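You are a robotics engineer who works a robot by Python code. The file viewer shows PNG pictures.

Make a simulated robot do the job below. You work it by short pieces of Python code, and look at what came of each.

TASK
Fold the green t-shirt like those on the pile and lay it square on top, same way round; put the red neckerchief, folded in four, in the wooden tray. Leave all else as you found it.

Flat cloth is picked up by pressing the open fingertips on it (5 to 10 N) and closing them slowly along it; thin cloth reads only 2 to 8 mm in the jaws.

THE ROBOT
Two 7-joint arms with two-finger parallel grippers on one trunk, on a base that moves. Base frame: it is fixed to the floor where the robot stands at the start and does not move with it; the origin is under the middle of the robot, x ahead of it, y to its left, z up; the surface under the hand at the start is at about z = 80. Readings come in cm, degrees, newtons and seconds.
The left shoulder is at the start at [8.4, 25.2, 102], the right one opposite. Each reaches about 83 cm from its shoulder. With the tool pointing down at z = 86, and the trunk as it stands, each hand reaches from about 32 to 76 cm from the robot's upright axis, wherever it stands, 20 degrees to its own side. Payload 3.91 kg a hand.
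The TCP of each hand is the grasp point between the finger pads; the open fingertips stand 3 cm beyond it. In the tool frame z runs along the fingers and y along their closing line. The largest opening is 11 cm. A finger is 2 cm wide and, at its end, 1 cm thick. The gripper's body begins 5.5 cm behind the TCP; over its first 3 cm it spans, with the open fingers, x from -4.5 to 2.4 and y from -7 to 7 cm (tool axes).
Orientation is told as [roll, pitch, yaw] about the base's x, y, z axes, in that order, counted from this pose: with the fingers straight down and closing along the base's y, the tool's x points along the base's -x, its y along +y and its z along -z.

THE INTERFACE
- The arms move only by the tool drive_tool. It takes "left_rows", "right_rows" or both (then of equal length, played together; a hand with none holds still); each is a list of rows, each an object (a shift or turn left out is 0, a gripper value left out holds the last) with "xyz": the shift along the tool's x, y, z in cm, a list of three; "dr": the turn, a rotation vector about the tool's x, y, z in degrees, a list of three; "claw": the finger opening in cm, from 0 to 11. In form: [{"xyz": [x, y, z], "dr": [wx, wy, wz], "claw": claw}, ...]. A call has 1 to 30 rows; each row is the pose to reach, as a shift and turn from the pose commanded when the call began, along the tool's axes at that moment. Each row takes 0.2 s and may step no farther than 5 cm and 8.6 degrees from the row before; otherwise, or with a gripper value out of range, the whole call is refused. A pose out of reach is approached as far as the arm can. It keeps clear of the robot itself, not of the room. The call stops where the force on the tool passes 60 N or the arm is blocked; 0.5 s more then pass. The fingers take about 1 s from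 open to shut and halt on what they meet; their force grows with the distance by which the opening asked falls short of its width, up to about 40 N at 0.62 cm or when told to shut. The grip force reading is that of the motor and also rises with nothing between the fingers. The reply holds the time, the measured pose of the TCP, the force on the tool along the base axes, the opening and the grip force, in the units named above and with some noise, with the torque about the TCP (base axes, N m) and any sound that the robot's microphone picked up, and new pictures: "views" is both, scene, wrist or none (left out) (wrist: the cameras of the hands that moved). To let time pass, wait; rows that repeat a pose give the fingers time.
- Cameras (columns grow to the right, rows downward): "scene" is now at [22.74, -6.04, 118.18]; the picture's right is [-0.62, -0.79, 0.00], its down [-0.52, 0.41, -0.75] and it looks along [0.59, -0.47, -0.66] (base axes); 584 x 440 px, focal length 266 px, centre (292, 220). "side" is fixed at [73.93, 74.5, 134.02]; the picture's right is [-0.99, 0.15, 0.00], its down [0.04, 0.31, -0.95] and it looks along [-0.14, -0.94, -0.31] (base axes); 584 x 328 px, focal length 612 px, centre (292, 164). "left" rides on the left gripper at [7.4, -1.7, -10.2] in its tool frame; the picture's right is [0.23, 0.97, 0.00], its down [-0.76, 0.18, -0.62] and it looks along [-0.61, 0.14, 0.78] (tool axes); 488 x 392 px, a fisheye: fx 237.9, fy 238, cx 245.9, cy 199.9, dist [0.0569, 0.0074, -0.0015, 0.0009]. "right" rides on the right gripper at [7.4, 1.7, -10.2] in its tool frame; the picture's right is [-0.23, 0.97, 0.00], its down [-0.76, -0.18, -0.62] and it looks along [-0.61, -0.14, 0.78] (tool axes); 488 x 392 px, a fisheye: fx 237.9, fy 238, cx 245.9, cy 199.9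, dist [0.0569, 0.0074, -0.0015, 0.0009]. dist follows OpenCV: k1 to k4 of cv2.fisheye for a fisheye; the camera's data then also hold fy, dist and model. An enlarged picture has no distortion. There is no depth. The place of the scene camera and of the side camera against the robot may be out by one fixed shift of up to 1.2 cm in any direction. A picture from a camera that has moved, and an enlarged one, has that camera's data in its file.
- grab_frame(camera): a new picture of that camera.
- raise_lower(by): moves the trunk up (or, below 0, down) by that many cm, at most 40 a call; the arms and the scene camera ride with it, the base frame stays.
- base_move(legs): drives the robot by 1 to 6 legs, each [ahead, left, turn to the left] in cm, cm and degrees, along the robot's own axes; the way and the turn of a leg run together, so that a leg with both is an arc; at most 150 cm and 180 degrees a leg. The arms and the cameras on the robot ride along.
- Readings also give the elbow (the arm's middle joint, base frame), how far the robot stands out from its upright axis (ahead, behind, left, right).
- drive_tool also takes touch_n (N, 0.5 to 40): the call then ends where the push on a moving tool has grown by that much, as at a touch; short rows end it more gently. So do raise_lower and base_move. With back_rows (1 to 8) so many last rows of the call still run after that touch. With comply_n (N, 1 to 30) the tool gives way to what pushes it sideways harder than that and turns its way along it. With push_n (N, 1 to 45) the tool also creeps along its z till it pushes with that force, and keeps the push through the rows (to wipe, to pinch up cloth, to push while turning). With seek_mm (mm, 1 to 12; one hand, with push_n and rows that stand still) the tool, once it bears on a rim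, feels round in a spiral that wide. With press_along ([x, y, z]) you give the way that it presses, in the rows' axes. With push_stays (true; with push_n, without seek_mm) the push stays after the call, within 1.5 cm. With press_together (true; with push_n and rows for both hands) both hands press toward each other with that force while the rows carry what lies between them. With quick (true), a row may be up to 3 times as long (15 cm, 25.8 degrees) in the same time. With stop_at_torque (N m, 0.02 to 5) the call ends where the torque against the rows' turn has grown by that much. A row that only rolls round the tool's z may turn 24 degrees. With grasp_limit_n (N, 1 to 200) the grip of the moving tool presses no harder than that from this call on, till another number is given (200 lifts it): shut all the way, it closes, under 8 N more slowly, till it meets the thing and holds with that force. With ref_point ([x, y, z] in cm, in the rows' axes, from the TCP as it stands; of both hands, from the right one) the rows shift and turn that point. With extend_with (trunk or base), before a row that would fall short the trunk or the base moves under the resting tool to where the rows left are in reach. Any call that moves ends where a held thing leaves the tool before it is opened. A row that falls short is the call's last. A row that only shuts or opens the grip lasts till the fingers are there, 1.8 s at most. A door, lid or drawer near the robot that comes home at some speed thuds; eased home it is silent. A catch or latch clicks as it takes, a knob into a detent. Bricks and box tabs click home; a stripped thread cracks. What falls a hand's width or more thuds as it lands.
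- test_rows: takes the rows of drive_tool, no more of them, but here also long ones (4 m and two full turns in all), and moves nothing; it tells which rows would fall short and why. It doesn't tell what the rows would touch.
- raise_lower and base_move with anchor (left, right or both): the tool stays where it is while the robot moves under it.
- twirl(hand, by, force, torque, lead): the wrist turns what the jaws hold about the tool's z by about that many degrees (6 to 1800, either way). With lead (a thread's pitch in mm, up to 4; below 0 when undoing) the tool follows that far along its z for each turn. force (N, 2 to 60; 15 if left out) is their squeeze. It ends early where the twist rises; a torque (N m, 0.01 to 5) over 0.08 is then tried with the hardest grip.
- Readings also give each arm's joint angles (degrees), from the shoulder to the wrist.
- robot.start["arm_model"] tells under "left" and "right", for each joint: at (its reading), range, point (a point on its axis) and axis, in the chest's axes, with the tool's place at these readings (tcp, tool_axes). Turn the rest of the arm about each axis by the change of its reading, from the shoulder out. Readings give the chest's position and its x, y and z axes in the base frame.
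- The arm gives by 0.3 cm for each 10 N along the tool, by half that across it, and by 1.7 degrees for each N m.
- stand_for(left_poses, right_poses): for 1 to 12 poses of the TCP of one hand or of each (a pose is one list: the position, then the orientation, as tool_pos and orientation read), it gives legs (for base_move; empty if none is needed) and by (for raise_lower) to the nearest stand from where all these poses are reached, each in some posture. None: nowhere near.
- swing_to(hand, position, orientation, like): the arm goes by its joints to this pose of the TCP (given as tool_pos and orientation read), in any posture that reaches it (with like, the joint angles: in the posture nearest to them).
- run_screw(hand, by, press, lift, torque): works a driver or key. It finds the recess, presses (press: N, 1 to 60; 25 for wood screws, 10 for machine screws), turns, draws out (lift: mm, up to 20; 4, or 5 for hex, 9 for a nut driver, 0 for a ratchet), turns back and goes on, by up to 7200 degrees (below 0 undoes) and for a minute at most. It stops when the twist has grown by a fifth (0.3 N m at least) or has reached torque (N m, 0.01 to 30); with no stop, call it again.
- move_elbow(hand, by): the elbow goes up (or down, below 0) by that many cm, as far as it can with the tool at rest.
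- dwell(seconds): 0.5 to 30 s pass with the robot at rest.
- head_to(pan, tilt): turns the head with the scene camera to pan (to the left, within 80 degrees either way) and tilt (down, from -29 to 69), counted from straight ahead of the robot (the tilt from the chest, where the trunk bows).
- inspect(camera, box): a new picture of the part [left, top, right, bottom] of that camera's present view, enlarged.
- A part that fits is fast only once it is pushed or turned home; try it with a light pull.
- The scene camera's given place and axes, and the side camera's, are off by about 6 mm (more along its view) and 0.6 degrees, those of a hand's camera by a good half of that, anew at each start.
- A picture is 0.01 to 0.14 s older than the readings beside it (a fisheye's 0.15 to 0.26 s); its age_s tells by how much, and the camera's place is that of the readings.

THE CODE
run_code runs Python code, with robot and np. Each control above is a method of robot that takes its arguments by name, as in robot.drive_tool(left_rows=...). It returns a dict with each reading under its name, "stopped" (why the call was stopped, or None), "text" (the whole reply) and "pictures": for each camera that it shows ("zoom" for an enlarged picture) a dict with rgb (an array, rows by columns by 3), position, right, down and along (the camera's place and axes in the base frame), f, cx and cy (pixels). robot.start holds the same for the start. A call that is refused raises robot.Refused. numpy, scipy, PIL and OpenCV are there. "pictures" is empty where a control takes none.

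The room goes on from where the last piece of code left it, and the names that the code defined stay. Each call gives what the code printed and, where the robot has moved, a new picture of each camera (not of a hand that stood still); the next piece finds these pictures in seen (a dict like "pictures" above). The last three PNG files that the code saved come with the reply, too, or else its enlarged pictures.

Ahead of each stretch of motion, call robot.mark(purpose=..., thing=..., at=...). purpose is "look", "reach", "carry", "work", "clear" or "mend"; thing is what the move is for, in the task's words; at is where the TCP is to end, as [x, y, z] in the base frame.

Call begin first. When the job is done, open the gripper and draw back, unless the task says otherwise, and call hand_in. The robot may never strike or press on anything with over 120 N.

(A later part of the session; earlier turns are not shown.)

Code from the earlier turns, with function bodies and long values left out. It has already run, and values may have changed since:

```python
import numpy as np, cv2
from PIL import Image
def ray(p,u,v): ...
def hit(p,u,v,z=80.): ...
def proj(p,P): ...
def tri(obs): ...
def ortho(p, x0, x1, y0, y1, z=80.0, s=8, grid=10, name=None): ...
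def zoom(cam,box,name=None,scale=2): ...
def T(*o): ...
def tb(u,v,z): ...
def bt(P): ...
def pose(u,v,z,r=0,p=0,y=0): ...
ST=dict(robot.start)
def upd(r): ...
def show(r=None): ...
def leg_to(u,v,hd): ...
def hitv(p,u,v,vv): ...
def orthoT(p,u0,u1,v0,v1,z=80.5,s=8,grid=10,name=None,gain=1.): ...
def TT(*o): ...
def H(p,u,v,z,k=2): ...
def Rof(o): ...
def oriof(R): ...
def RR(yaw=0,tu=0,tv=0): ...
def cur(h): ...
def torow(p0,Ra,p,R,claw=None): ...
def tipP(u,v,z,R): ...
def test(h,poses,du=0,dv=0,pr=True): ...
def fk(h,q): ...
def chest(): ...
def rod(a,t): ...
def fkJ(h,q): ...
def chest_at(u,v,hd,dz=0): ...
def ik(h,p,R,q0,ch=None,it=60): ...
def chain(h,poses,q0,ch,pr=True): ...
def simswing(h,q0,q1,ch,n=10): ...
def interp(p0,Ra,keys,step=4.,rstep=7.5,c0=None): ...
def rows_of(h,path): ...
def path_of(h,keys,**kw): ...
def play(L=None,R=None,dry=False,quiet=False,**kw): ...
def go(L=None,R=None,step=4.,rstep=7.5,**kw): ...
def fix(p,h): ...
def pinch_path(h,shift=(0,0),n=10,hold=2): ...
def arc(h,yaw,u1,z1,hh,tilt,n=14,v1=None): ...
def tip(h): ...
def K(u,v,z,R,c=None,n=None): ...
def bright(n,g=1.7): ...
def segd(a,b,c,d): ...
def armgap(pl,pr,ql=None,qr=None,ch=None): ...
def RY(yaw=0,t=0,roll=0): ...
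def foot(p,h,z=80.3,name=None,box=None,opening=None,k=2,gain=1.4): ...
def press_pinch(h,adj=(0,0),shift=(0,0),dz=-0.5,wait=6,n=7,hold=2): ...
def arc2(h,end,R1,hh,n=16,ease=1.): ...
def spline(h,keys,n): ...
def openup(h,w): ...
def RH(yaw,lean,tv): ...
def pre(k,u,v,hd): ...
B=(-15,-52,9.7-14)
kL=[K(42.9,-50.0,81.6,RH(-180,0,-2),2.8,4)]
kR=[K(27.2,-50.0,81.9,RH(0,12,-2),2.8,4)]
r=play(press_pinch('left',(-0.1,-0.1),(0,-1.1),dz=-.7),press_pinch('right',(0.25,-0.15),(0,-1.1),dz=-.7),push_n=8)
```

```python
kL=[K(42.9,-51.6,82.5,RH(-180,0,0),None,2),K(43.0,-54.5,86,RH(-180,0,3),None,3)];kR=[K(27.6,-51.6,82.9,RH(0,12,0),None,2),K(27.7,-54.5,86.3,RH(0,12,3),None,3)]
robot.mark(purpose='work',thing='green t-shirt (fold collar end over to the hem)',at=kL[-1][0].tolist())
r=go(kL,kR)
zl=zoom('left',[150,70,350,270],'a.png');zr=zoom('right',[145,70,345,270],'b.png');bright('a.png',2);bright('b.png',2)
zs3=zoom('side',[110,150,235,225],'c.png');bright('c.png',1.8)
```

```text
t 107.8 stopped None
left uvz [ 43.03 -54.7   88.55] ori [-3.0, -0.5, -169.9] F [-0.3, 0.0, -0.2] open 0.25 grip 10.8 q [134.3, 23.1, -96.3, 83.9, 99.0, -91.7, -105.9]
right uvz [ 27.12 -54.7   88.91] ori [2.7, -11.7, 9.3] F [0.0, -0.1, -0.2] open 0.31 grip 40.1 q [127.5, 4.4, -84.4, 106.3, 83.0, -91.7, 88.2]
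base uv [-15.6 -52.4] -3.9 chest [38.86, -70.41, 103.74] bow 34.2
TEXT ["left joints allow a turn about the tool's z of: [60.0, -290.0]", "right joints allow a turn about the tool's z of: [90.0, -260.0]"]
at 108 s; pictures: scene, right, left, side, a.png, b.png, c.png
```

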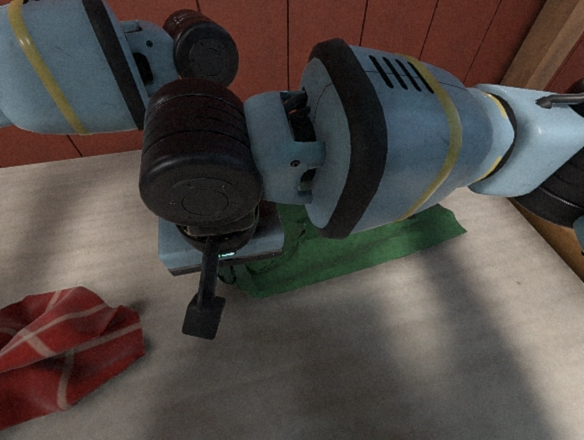

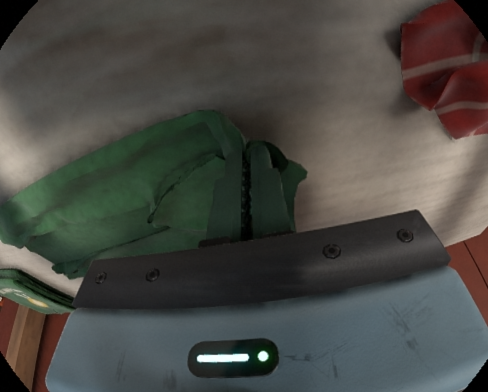

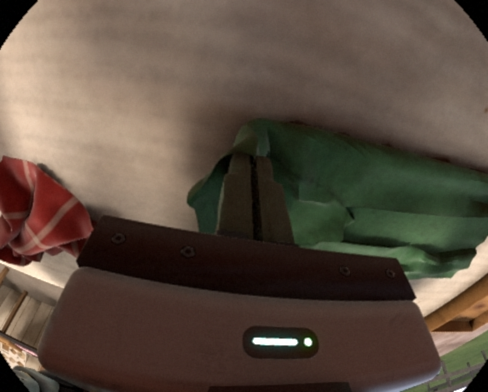

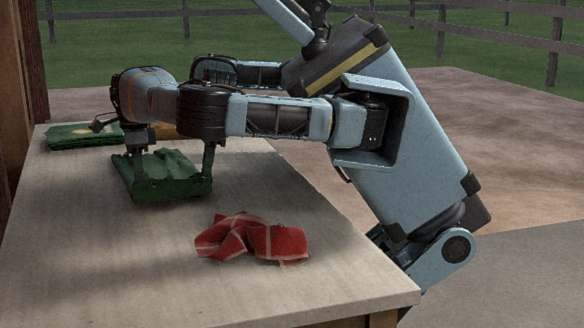

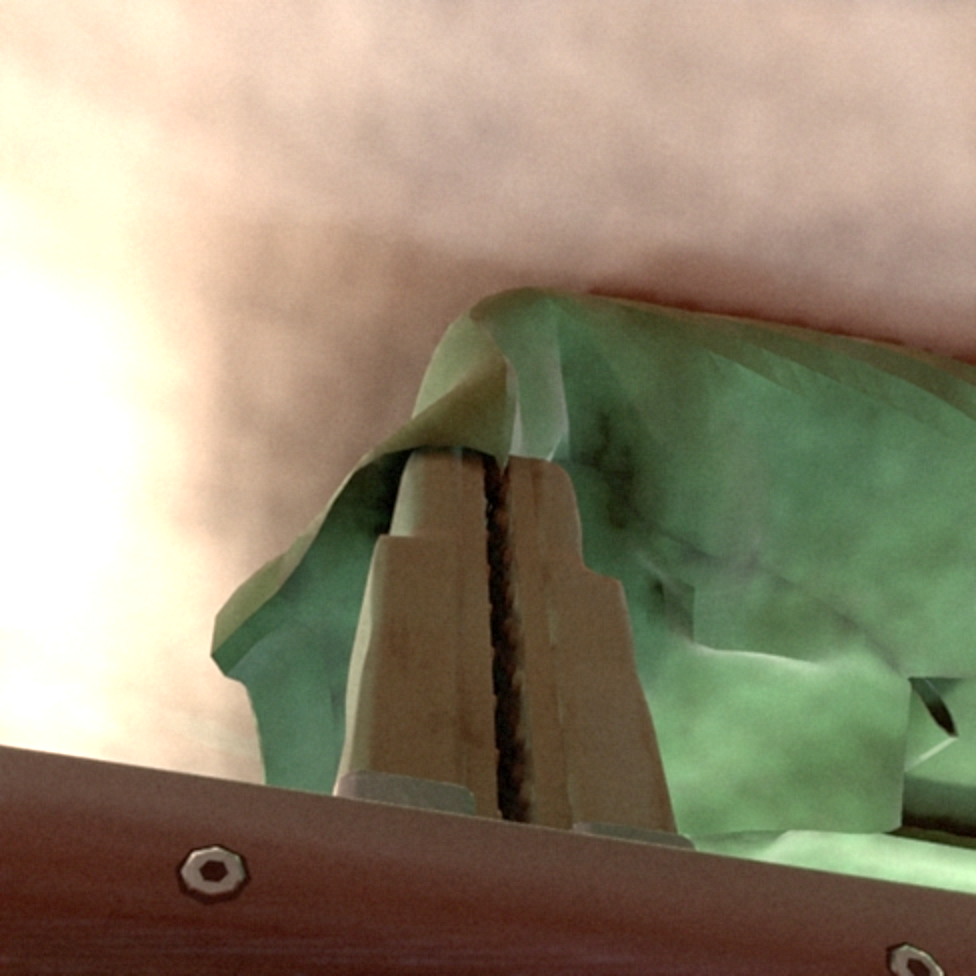

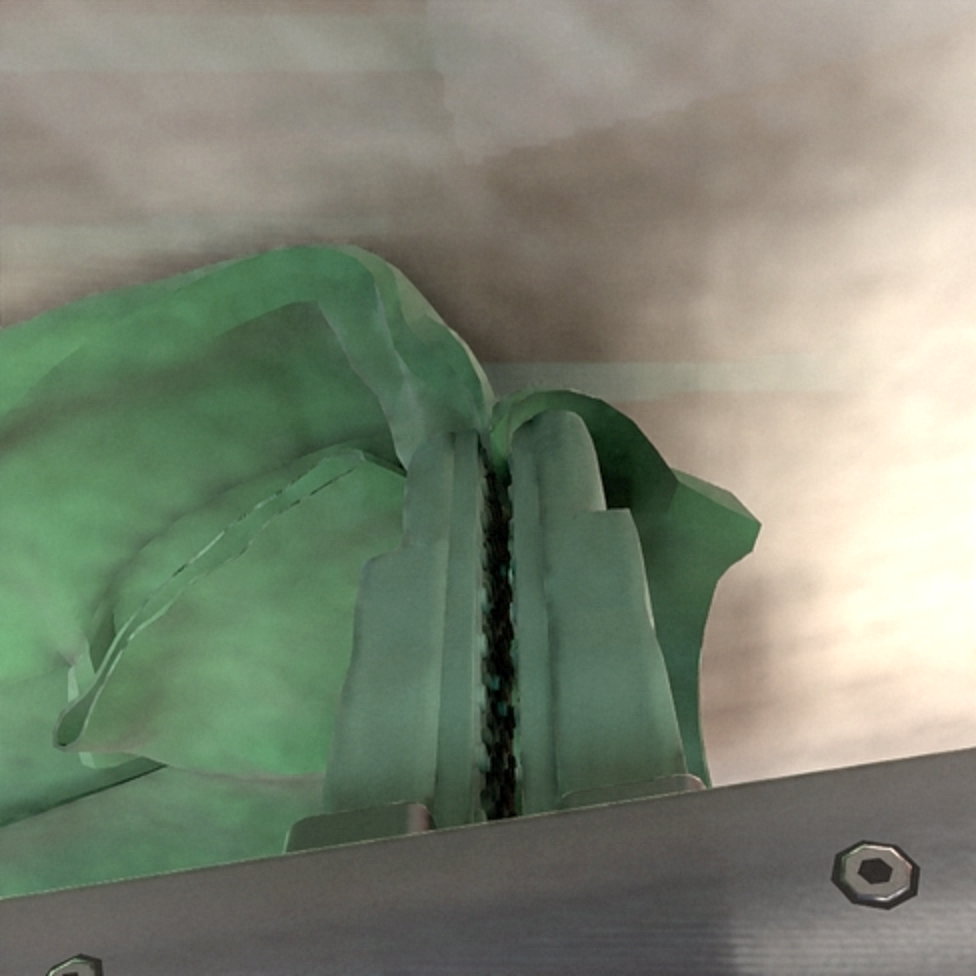

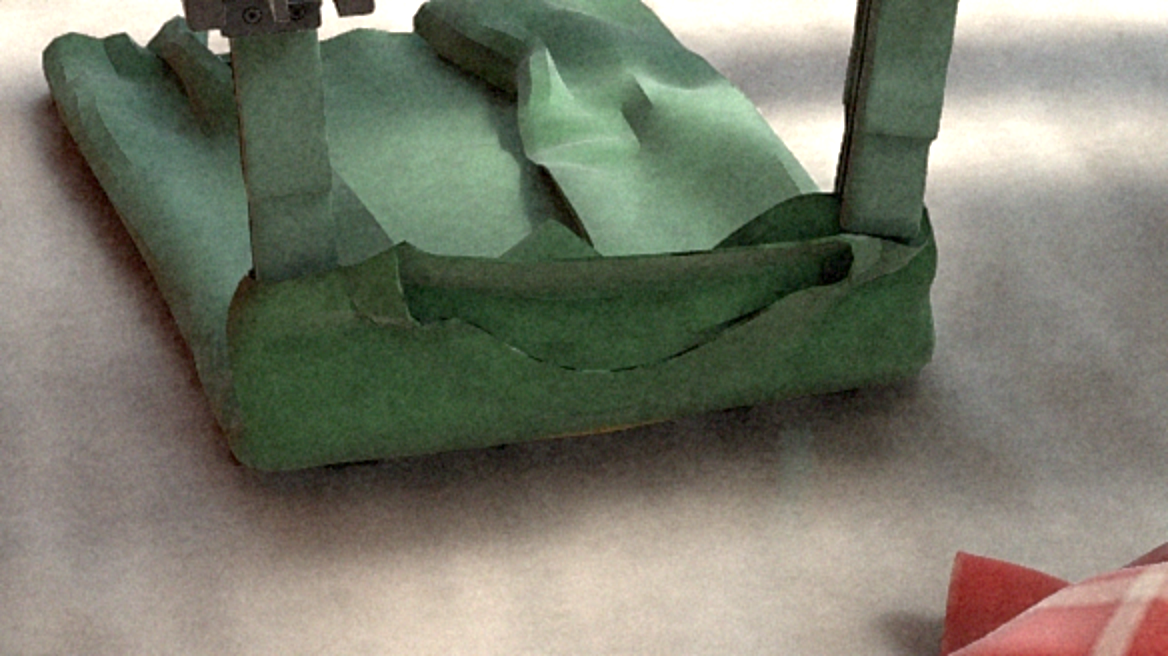

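```python
kL=[K(43.2,-59.5,91.5,RH(-180,2,8),None,3),K(43.6,-64.5,96,RH(-180,4,13),None,3)];kR=[K(27.9,-59.8,91.8,RH(0,13,8),None,3),K(28.3,-65,96.3,RH(0,15,13),None,3)]
r=go(kL,kR,dry=True)
if 'every row' in r['text']:
    robot.mark(purpose='work',thing='green t-shirt (fold collar end over to the hem)',at=tb(44.5,-75.5,99).tolist())
    r=go(kL,kR,quiet=True)
    b=bt(ST['robot x, y, heading'][:2]);hd=ST['robot x, y, heading'][2]
    r=upd(robot.base_move(legs=[leg_to(b[0]+.9,b[1]-10.5,hd)]));show()
    zs3=zoom('side',[100,95,235,205],'c.png');bright('c.png',1.8)
    zr=zoom('right',[0,40,330,300],'b.png');bright('b.png',2)
    print(tip('left'),tip('right'))
```

```text
6 rows: every row is in reach
TEXT ["left joints allow a turn about the tool's z of: [50.0, -290.0]", "right joints allow a turn about the tool's z of: [90.0, -250.0]"]
t 111.4 stopped None
left uvz [ 44.37 -76.02  98.92] ori [-13.1, 4.2, -171.5] F [-0.4, -0.1, -0.3] open 0.25 grip 11.1 q [143.7, -4.3, -97.1, 50.4, 101.1, -106.2, -114.4]
right uvz [ 28.41 -76.46  99.01] ori [13.5, -14.8, 6.3] F [0.1, -0.2, -0.2] open 0.31 grip 39.8 q [131.2, 26.6, -71.1, 115.8, 93.2, -91.0, 78.5]
base uv [-14.4 -62.9] -3.8 chest [41.65, -80.84, 103.74] bow 34.2
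[ 44.59357028 -75.34662236  96.005919  ] [ 29.19882053 -75.80557113  96.18967006]
at 112 s; pictures: scene, right, left, side, c.png, b.png
```

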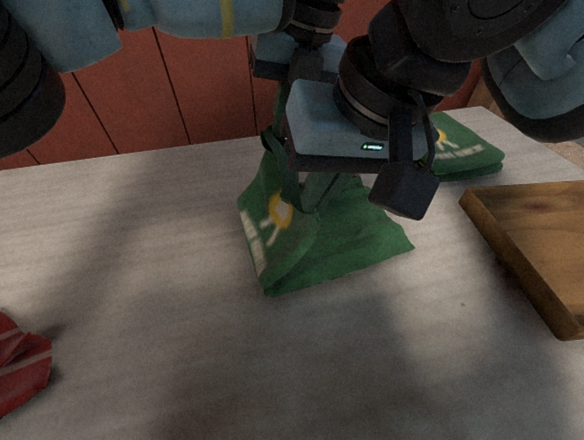

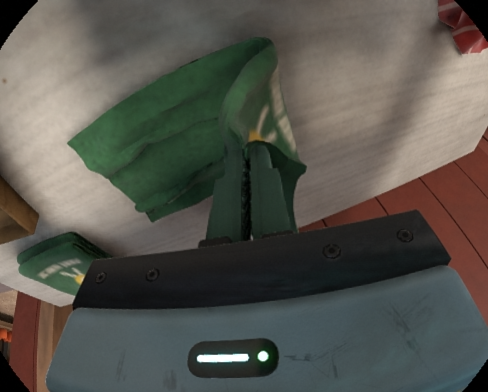

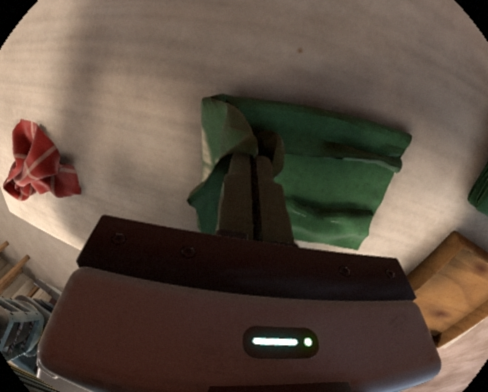

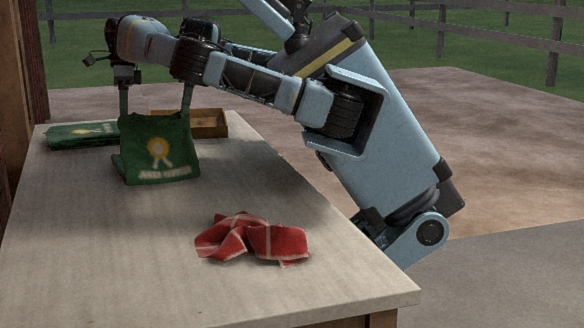

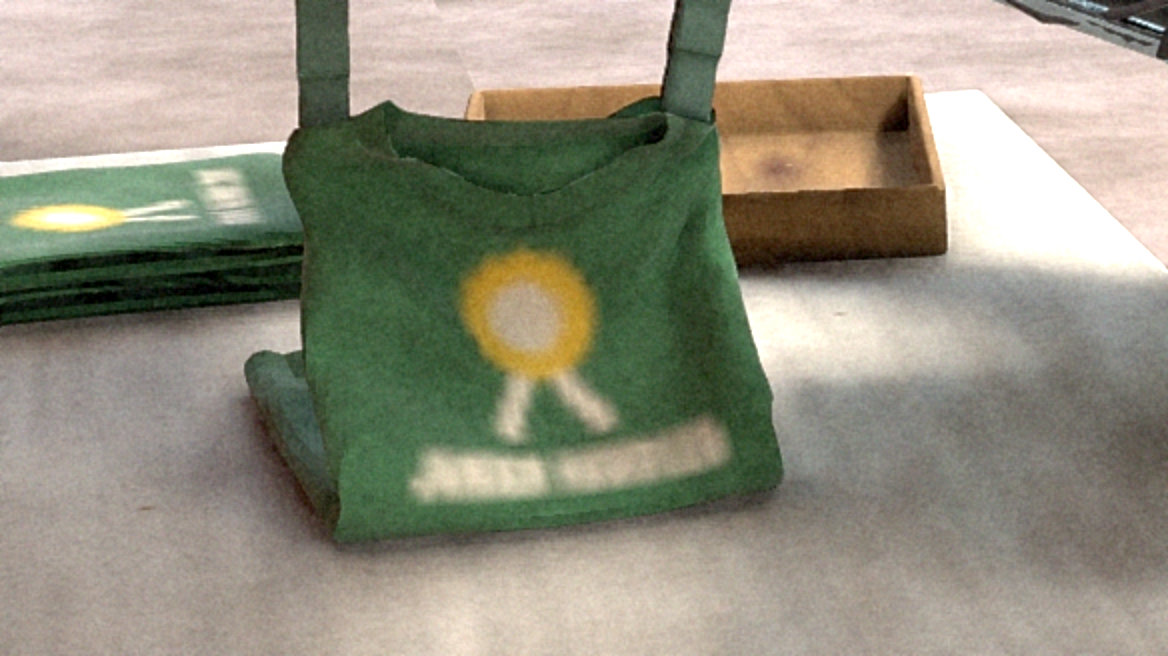

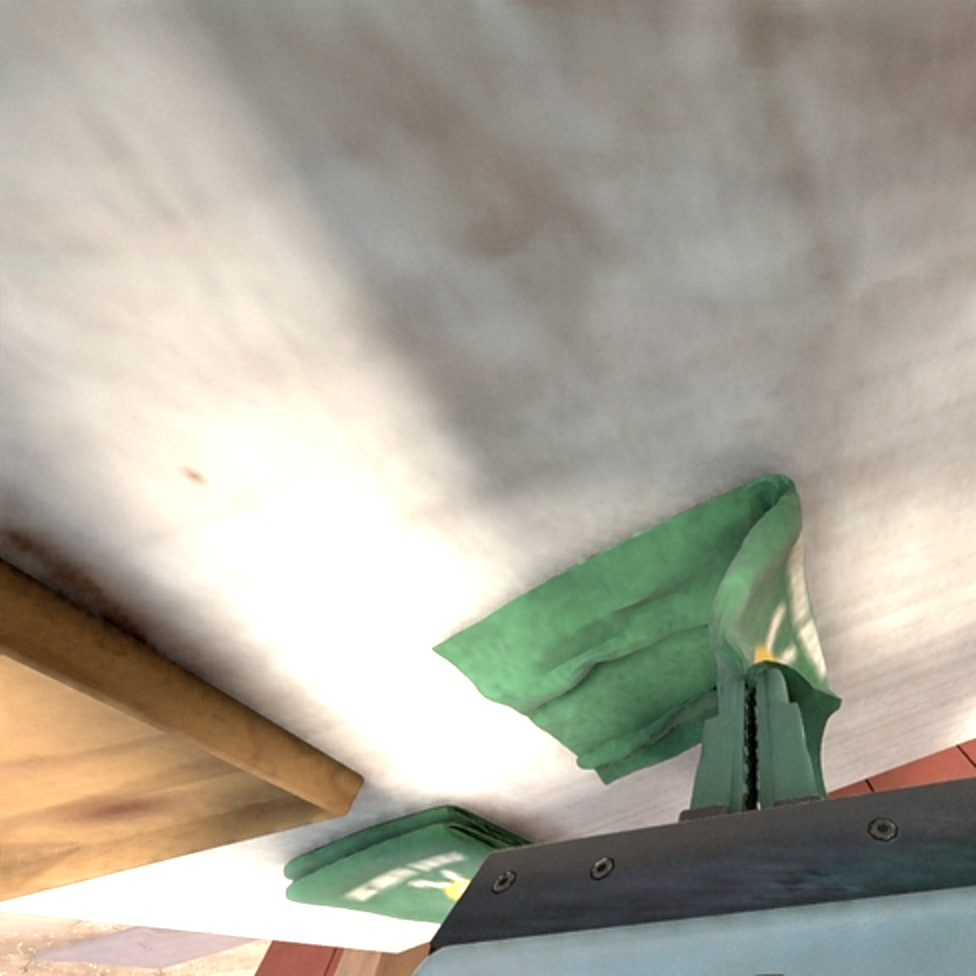

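```python
S12=dict(seen);gl=fix(S12['left'],'left');gr=fix(S12['right'],'right')
print('near hem',bt(tri([(gr,68,143),(gl,358,249)])[0]).round(1),H(gr,68,143,81,1),'far hem',bt(tri([(gr,152,221),(gl,411,137)])[0]).round(1),H(gl,411,137,81,1))
print('bend near',H(gr,268,39,81.3,1),'far',H(gl,204,97,81.3,1))
robot.mark(purpose='work',thing='green t-shirt (fold collar end over to the hem)',at=tb(46,-92,85).tolist())
r=upd(robot.base_move(legs=[leg_to(-14.6,-82,-3.8)],anchor='both'));show(r)
def endkeys(dv=0):
    kL=[K(45.2,-81.5+dv,91.5,RH(-180,6,25),None,3),K(45.9,-86.8+dv,86.5,RH(-180,7,35),None,3),K(46.2,-89.4+dv,83.4,RH(-180,8,42),None,3)]
    kR=[K(29.9,-82.5+dv,91.7,RH(0,17,25),None,3),K(30.6,-88+dv,86.7,RH(0,18,35),None,3),K(30.9,-90.7+dv,83.7,RH(0,19,42),None,3)]
    return kL,kR
r=go(*endkeys(),dry=True)
```

```text
near hem [ 29.1 -94.9  80.4] [ 29. -95.  81.] far hem [ 48.2 -93.   81. ] [ 48.3 -92.4  81. ]
bend near [ 26.8 -68.7  81.3] far [ 45.1 -66.6  81.3]
t 116.2 stopped None
left uvz [ 44.38 -75.72  98.93] ori [-13.1, 4.1, -171.4] F [-0.5, -0.3, -0.2] open 0.25 grip 9.7 q [146.4, 30.2, -97.0, 88.0, 100.4, -105.8, -111.3]
right uvz [ 28.38 -76.21  99.03] ori [13.5, -14.7, 6.5] F [0.3, 0.1, -0.4] open 0.31 grip 39.4 q [135.6, -4.8, -75.6, 95.8, 87.8, -88.8, 90.0]
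base uv [-14.  -81.9] -3.6 chest [44.64, -99.53, 103.81] bow 34.2
9 rows: left hand would fall short: row 9 (row 9: the arm would meet the robot's body; short by 1.5 cm and 2.0 degrees; no clear posture reaches the last pose from here; it does with the base 0.0 cm ahead and -10.0 to the left; it does with the tool turned by [-30.0, -2.0, -3.0] degrees about the base axes; with extend_with the robot looks for a place from which the rows are in reach)
at 116 s; pictures: scene, left, side
```

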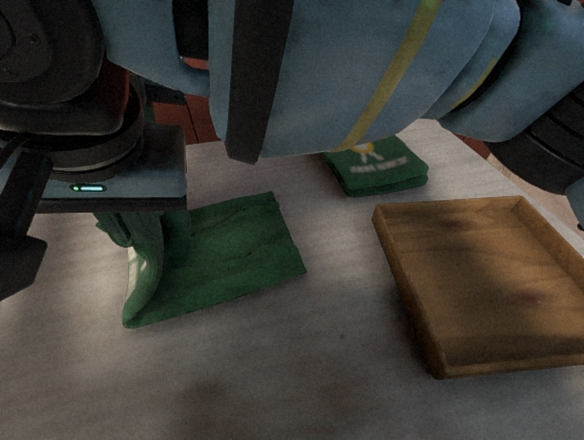

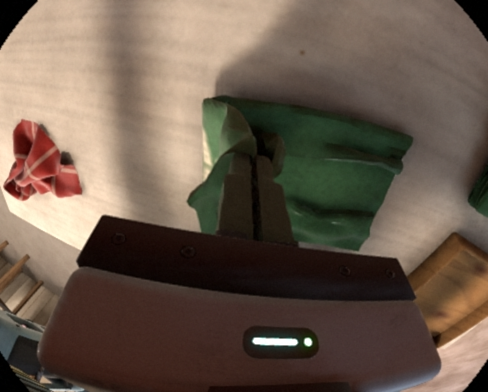

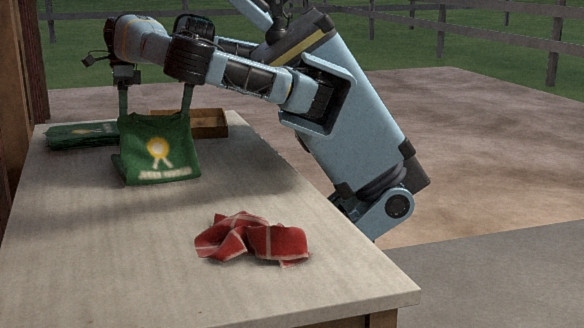

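```python
robot.mark(purpose='work',thing='green t-shirt (fold collar end over to the hem)',at=tb(46,-91.5,85.6).tolist())
kL=[K(44.7,-77,92,RH(-180,5,22),None,3)];kR=[K(29.4,-77.8,92.2,RH(0,16,22),None,3)]
r=go(kL,kR,dry=True)
if 'every row' in r['text']:
    go(kL,kR,quiet=True)
    b=bt(ST['robot x, y, heading'][:2]);hd=ST['robot x, y, heading'][2]
    r=upd(robot.base_move(legs=[leg_to(b[0]+.6,b[1]-7,hd)]));print(tip('left'),tip('right'))
    kL,kR=endkeys();kL=kL[1:];kR=kR[1:]
    r=go(kL,kR,dry=True)
    if 'every row' in r['text']:
        r=go(kL,kR)
        zs3=zoom('side',[95,125,225,200],'c.png');bright('c.png',1.8)
        zl=zoom('left',[110,30,390,290],'a.png');zr=zoom('right',[130,30,390,290],'b.png');bright('a.png',2);bright('b.png',2)
        print(tip('left'),tip('right'))
```

```text
3 rows: every row is in reach
TEXT ["left joints allow a turn about the tool's z of: [60.0, -290.0]", "right joints allow a turn about the tool's z of: [80.0, -260.0]"]
[ 45.24092401 -84.05965483  92.00780172] [ 30.00757593 -84.86006064  92.19690119]
6 rows: every row is in reach
t 121.7 stopped None
left uvz [ 45.77 -91.4   85.6 ] ori [-42.4, 5.9, -175.6] F [-1.5, 0.3, -0.3] open 0.22 grip 10.8 q [136.8, -0.7, -118.3, 65.0, 93.6, -108.2, -111.2]
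right uvz [ 29.95 -92.55  85.84] ori [43.6, -14.0, -3.3] F [0.3, 0.5, 0.0] open 0.28 grip 39.5 q [107.1, 25.5, -78.7, 120.5, 64.7, -57.5, 89.2]
base uv [-13.6 -89.1] -3.4 chest [46.38, -106.4, 103.81] bow 34.2
TEXT ["left joints allow a turn about the tool's z of: [60.0, -280.0]", "right joints allow a turn about the tool's z of: [120.0, -360.0]"]
[ 46.18822549 -89.40600533  83.39636918] [ 30.93202626 -90.65256142  83.73201741]
at 122 s; pictures: scene, right, left, side, c.png, a.png, b.png
```

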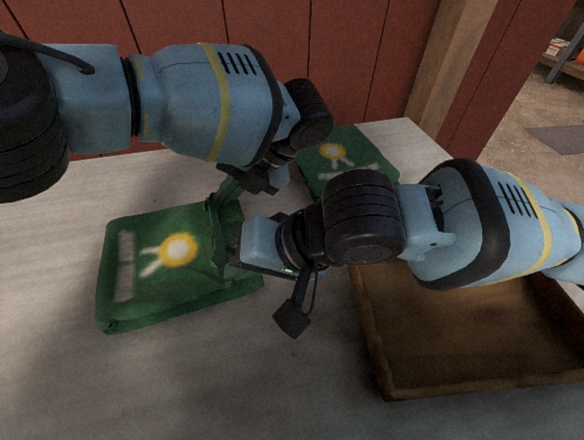

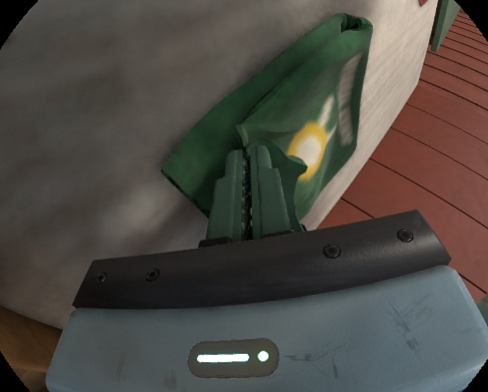

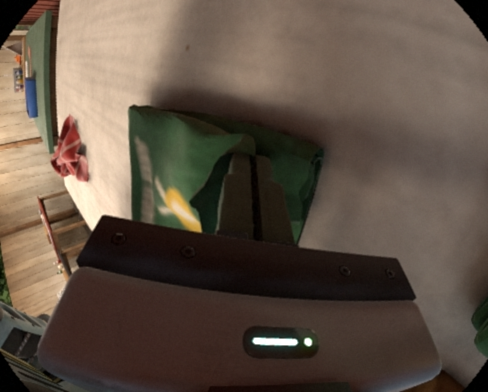

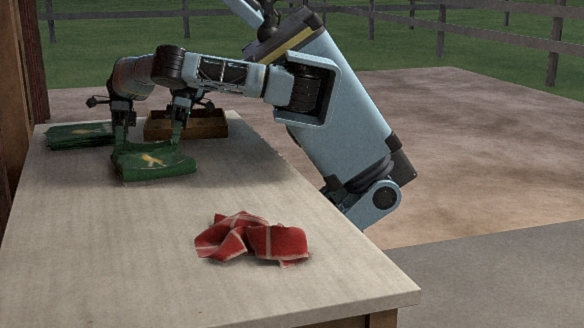

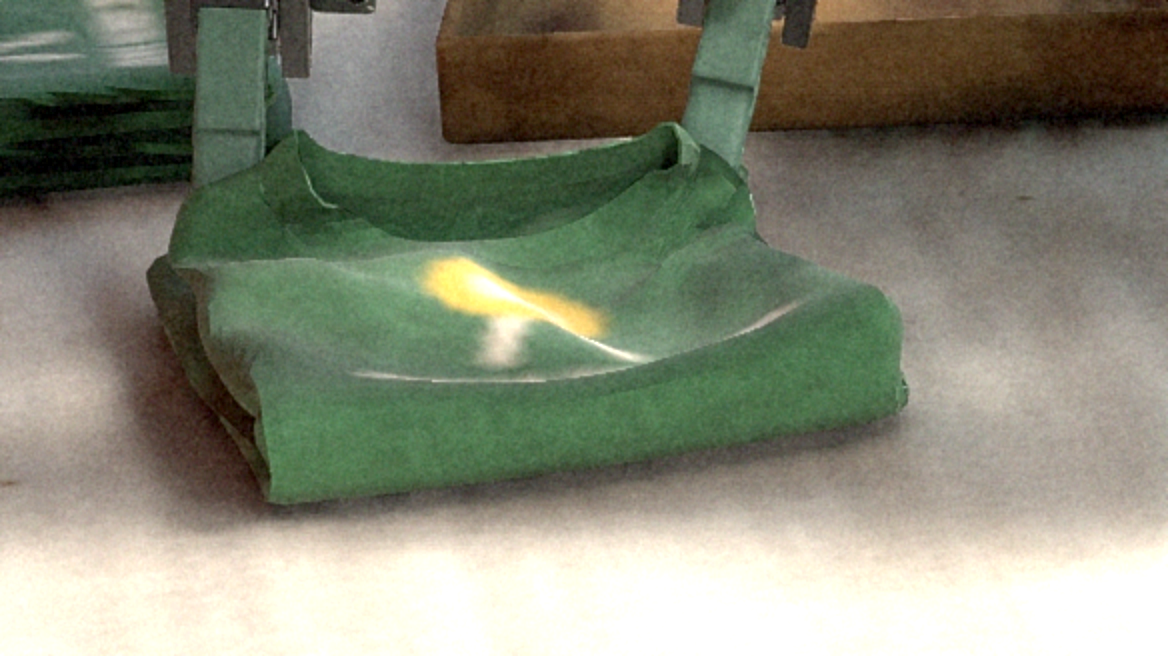

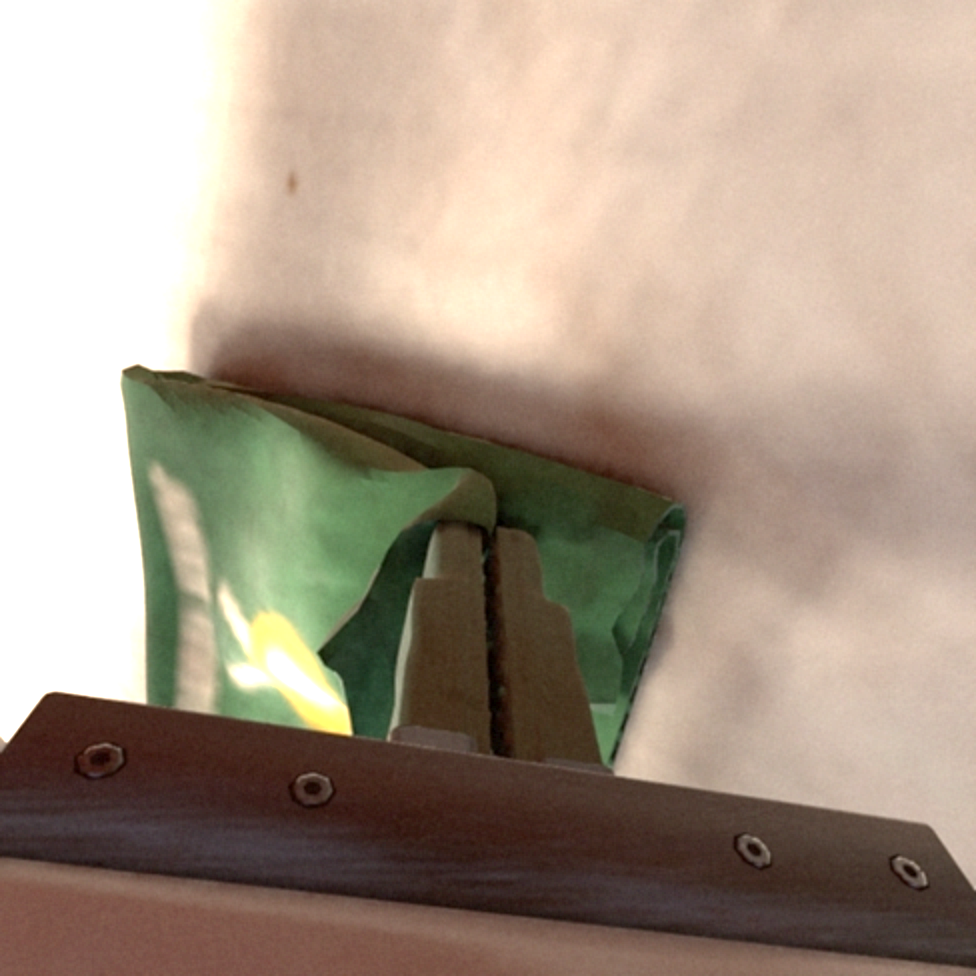

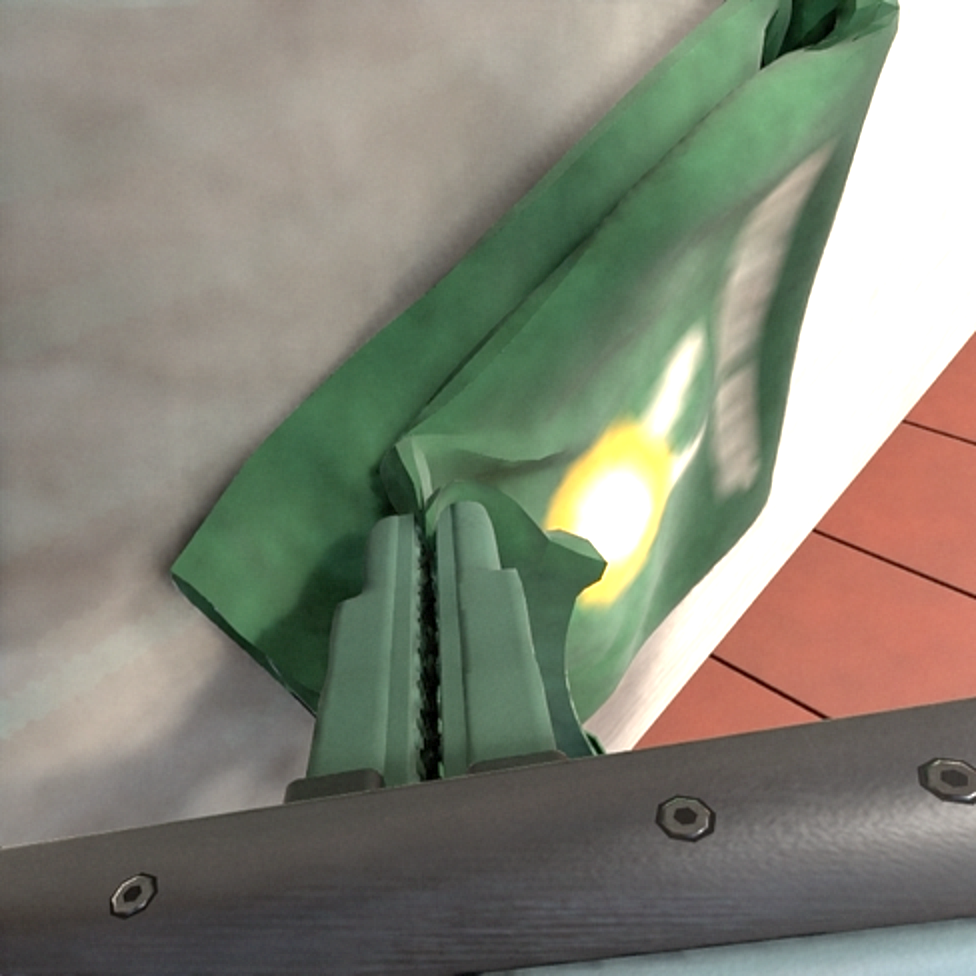

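```python
S13=dict(seen);gl=fix(S13['left'],'left');gr=fix(S13['right'],'right')
print('near hem',H(gr,162,168,81,1),'far hem',H(gl,323,150,81.2,1))
print('bend far top',H(gl,130,106,83,1),'near',H(gr,370,22,83,1),H(gr,345,14,81,1))
zc=zoom('scene',[80,170,310,345],'a.png');bright('a.png',1.8)
orthoT(zc,20,55,-102,-62,z=82,s=22,grid=5,gain=2,name='b.png')
```

```text
near hem [ 28.7 -94.9  81. ] far hem [ 48.6 -92.9  81.2]
bend far top [ 46.  -71.4  83. ] near [ 28.1 -71.2  83. ] [ 27.2 -72.9  81. ]
at 122 s; pictures: a.png, b.png
```

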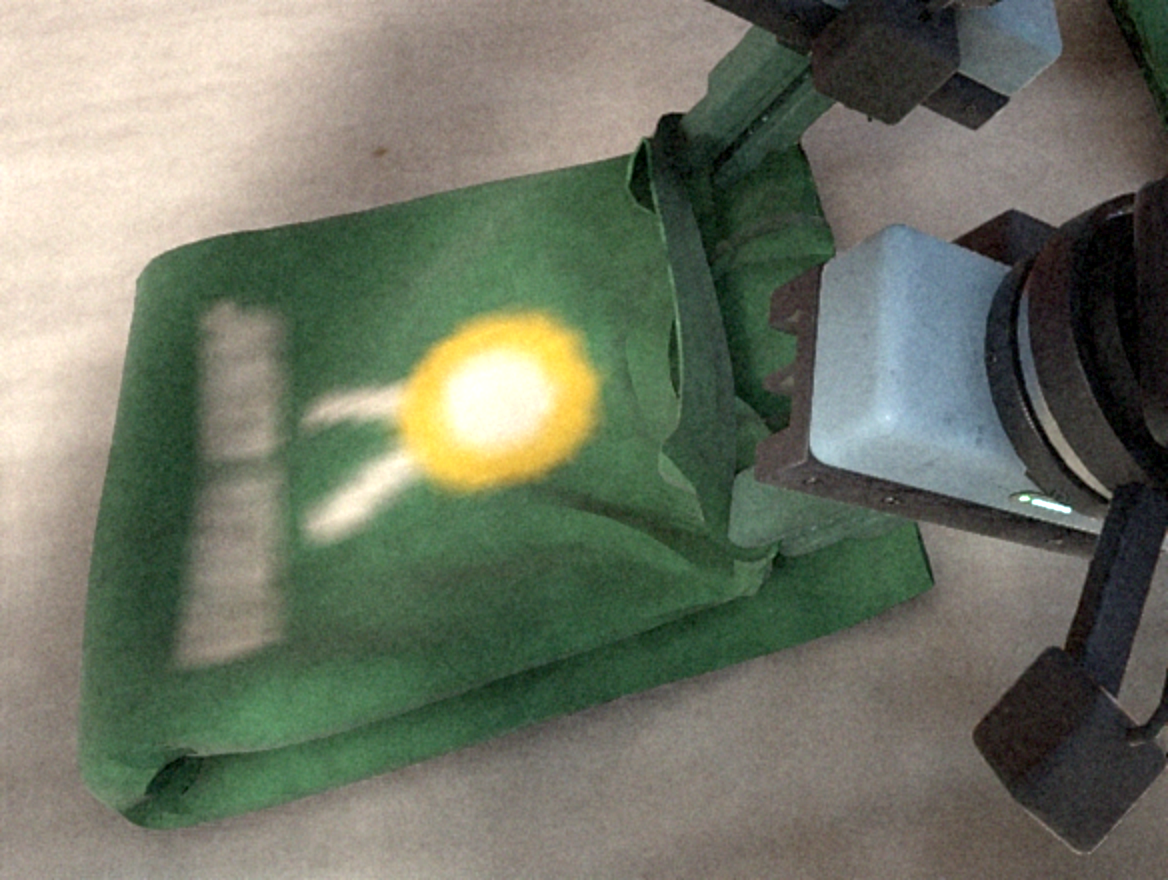

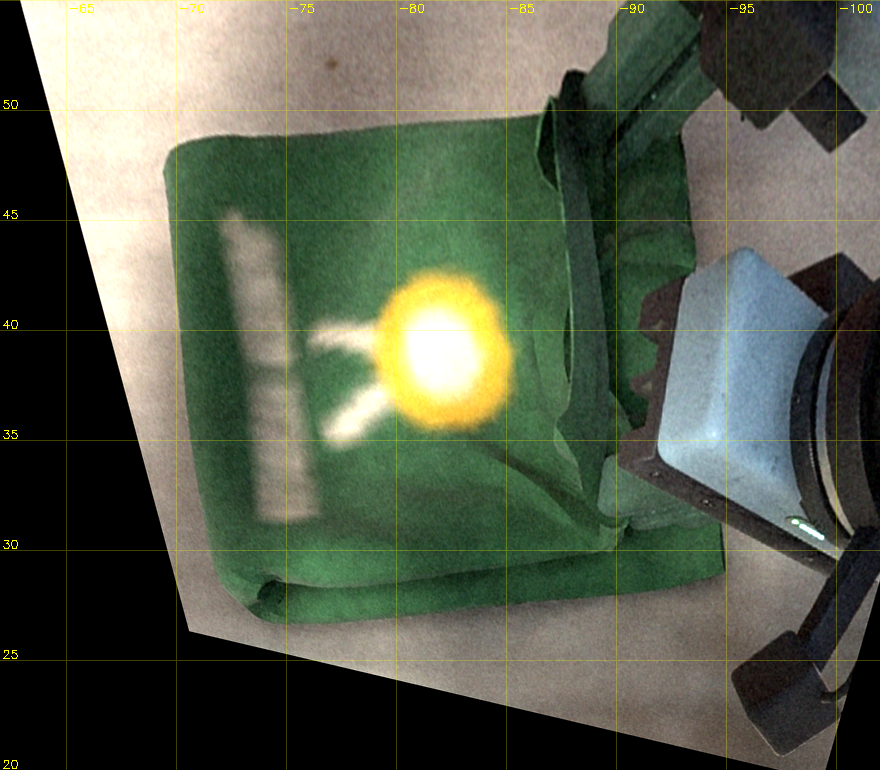

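```python
kL=[K(45.9,-91.4,83.2,RH(-180,8,42),None,3)];kR=[K(30.6,-92.7,83.5,RH(0,19,42),None,3)]
def opn(k,w,o=0.25,n=3):
    p,R=k[0],k[1];y=R[:,1]*np.sign(R[2,1]);return (p+y*(w-o)/2,R,w,n)
kL+=[opn(kL[0],1.5),K(45.6,-93.5,86.8,RH(-180,8,32),1.5,3),K(45,-90,91,RH(-180,6,15),1.5,3)]
kR+=[opn(kR[0],1.5),K(30,-94.8,87,RH(0,19,32),1.5,3),K(28,-92,91,RH(0,17,15),1.5,3)]
r=go(kL,kR,dry=True)
if 'every row' in r['text']:
    robot.mark(purpose='work',thing='green t-shirt (lay the shoulders on the hem)',at=kL[0][0].tolist())
    r=go(kL[:1],kR[:1],quiet=True)
    robot.mark(purpose='clear',thing='green t-shirt',at=kL[-1][0].tolist())
    r=go(kL[1:],kR[1:])
    zs3=zoom('side',[95,125,225,200],'c.png');bright('c.png',1.8)
    zl=zoom('left',[110,30,390,290],'a.png');zr=zoom('right',[130,30,390,290],'b.png');bright('a.png',1.6);bright('b.png',1.6)
```

```text
12 rows: every row is in reach
TEXT ["left joints allow a turn about the tool's z of: [60.0, -280.0]", "right joints allow a turn about the tool's z of: [130.0, -360.0]"]
t 126.6 stopped None
left uvz [ 44.66 -90.67  93.82] ori [-15.1, 6.1, -172.0] F [-0.4, 0.2, -0.3] open 1.54 grip 0.0 q [145.5, 17.0, -105.3, 82.0, 101.2, -97.3, -106.6]
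right uvz [ 27.23 -92.67  93.72] ori [16.0, -16.4, 4.9] F [-0.5, -0.1, -0.3] open 1.48 grip 0.1 q [128.8, 13.4, -78.6, 116.9, 82.2, -84.4, 93.4]
base uv [-13.6 -89.1] -3.4 chest [46.4, -106.41, 103.84] bow 34.2
TEXT ["left joints allow a turn about the tool's z of: [60.0, -290.0]", "right joints allow a turn about the tool's z of: [80.0, -260.0]"]
at 127 s; pictures: scene, right, left, side, c.png, a.png, b.png
```

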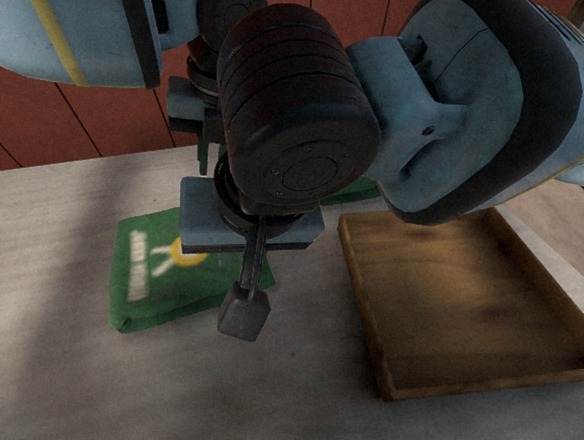

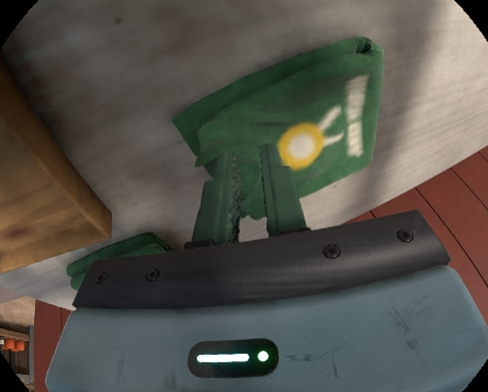

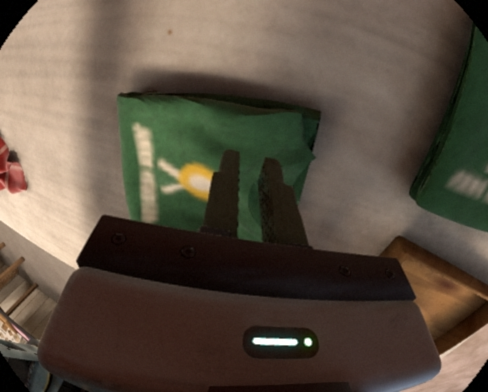

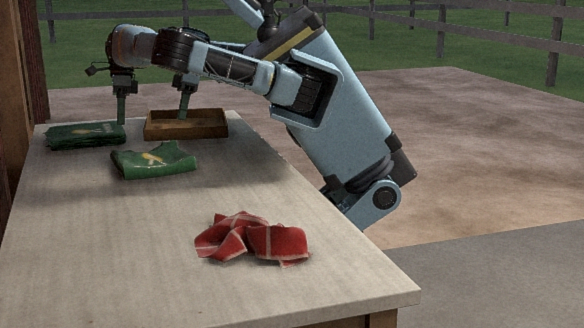

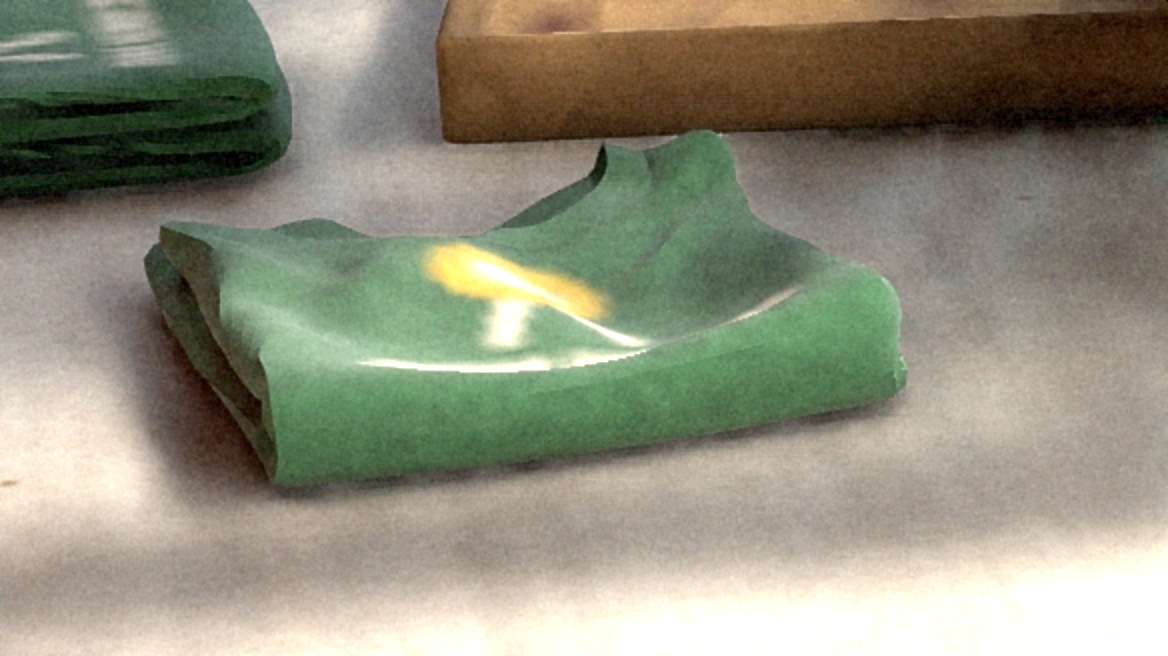

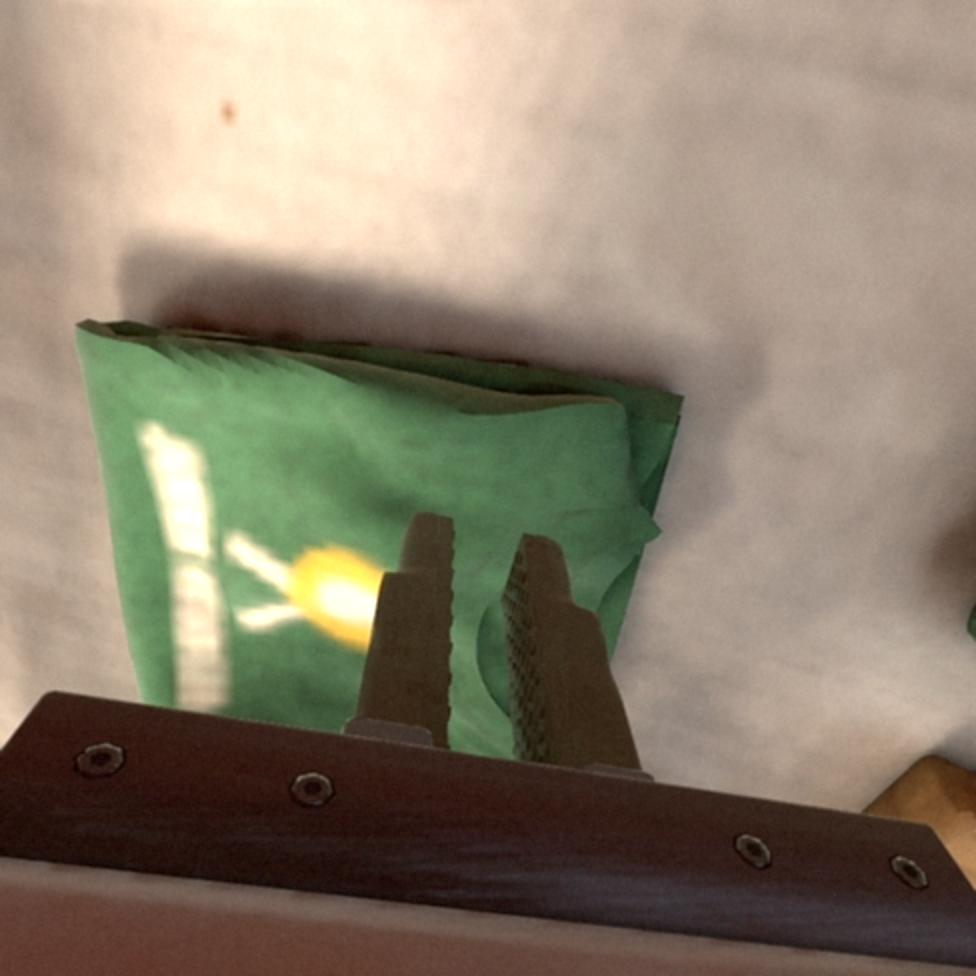

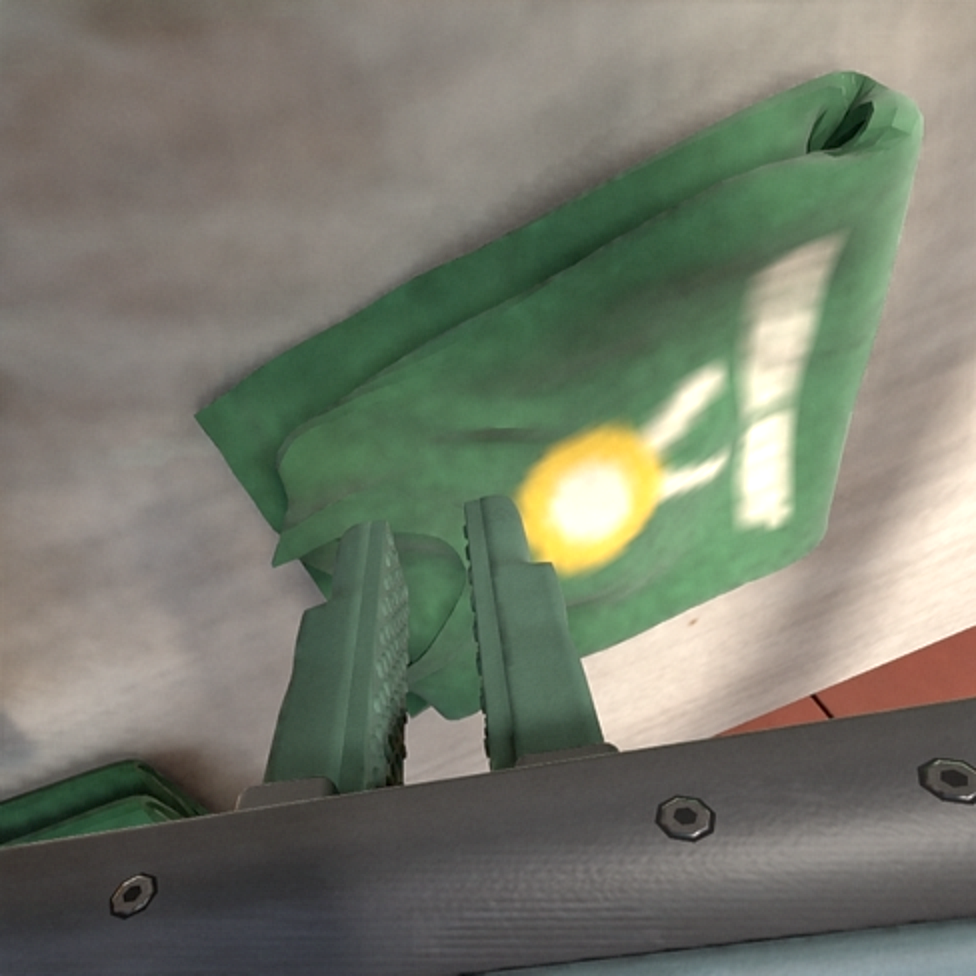

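```python
S14=dict(seen);zlf=fix(zl,'left');zrf=fix(zr,'right')
print('far top',TT((zlf,78,327),(zs3,262,352)),TT((zlf,78,327),(zrf,822,542)))
print('near top',TT((zrf,920,125),(zs3,885,275)),'near bottom',TT((zrf,850,72),(zs3,905,385)),H(zrf,850,72,80.8))
print('medal',TT((zlf,345,597),(zrf,590,500)),TT((zlf,345,597),(zrf,590,500),(zs3,515,281)))
print('text ends',TT((zlf,175,440),(zrf,765,522)))
a=orthoT(zlf,22,54,-100,-64,z=82.3,s=18,grid=5,gain=1.4);b=orthoT(zrf,22,54,-100,-64,z=82.3,s=18,grid=5,gain=1.5)
Image.fromarray(np.hstack([a,b])).save('a.png')
zp2=fix(zoom('left',[390,10,488,260],'b.png'),'left');bright('b.png',1.6)
```

```text
far top (array([ 45.5, -74. ,  84.6]), [0.41, 0.41]) (array([ 45.6, -72.8,  83.4]), [0.2, 0.2])
near top (array([ 26.5, -75.9,  84.8]), [0.25, 0.25]) near bottom (array([ 26.2, -75.4,  81.3]), [0.29, 0.29]) [ 26.8 -74.9  80.8]
medal (array([ 37.8, -84. ,  82.2]), [0.18, 0.18]) (array([ 37.4, -84.2,  82.7]), [0.65, 0.24, 0.63])
text ends (array([ 42.5, -76.4,  83.2]), [0.23, 0.23])
at 127 s; pictures: a.png, b.png
```

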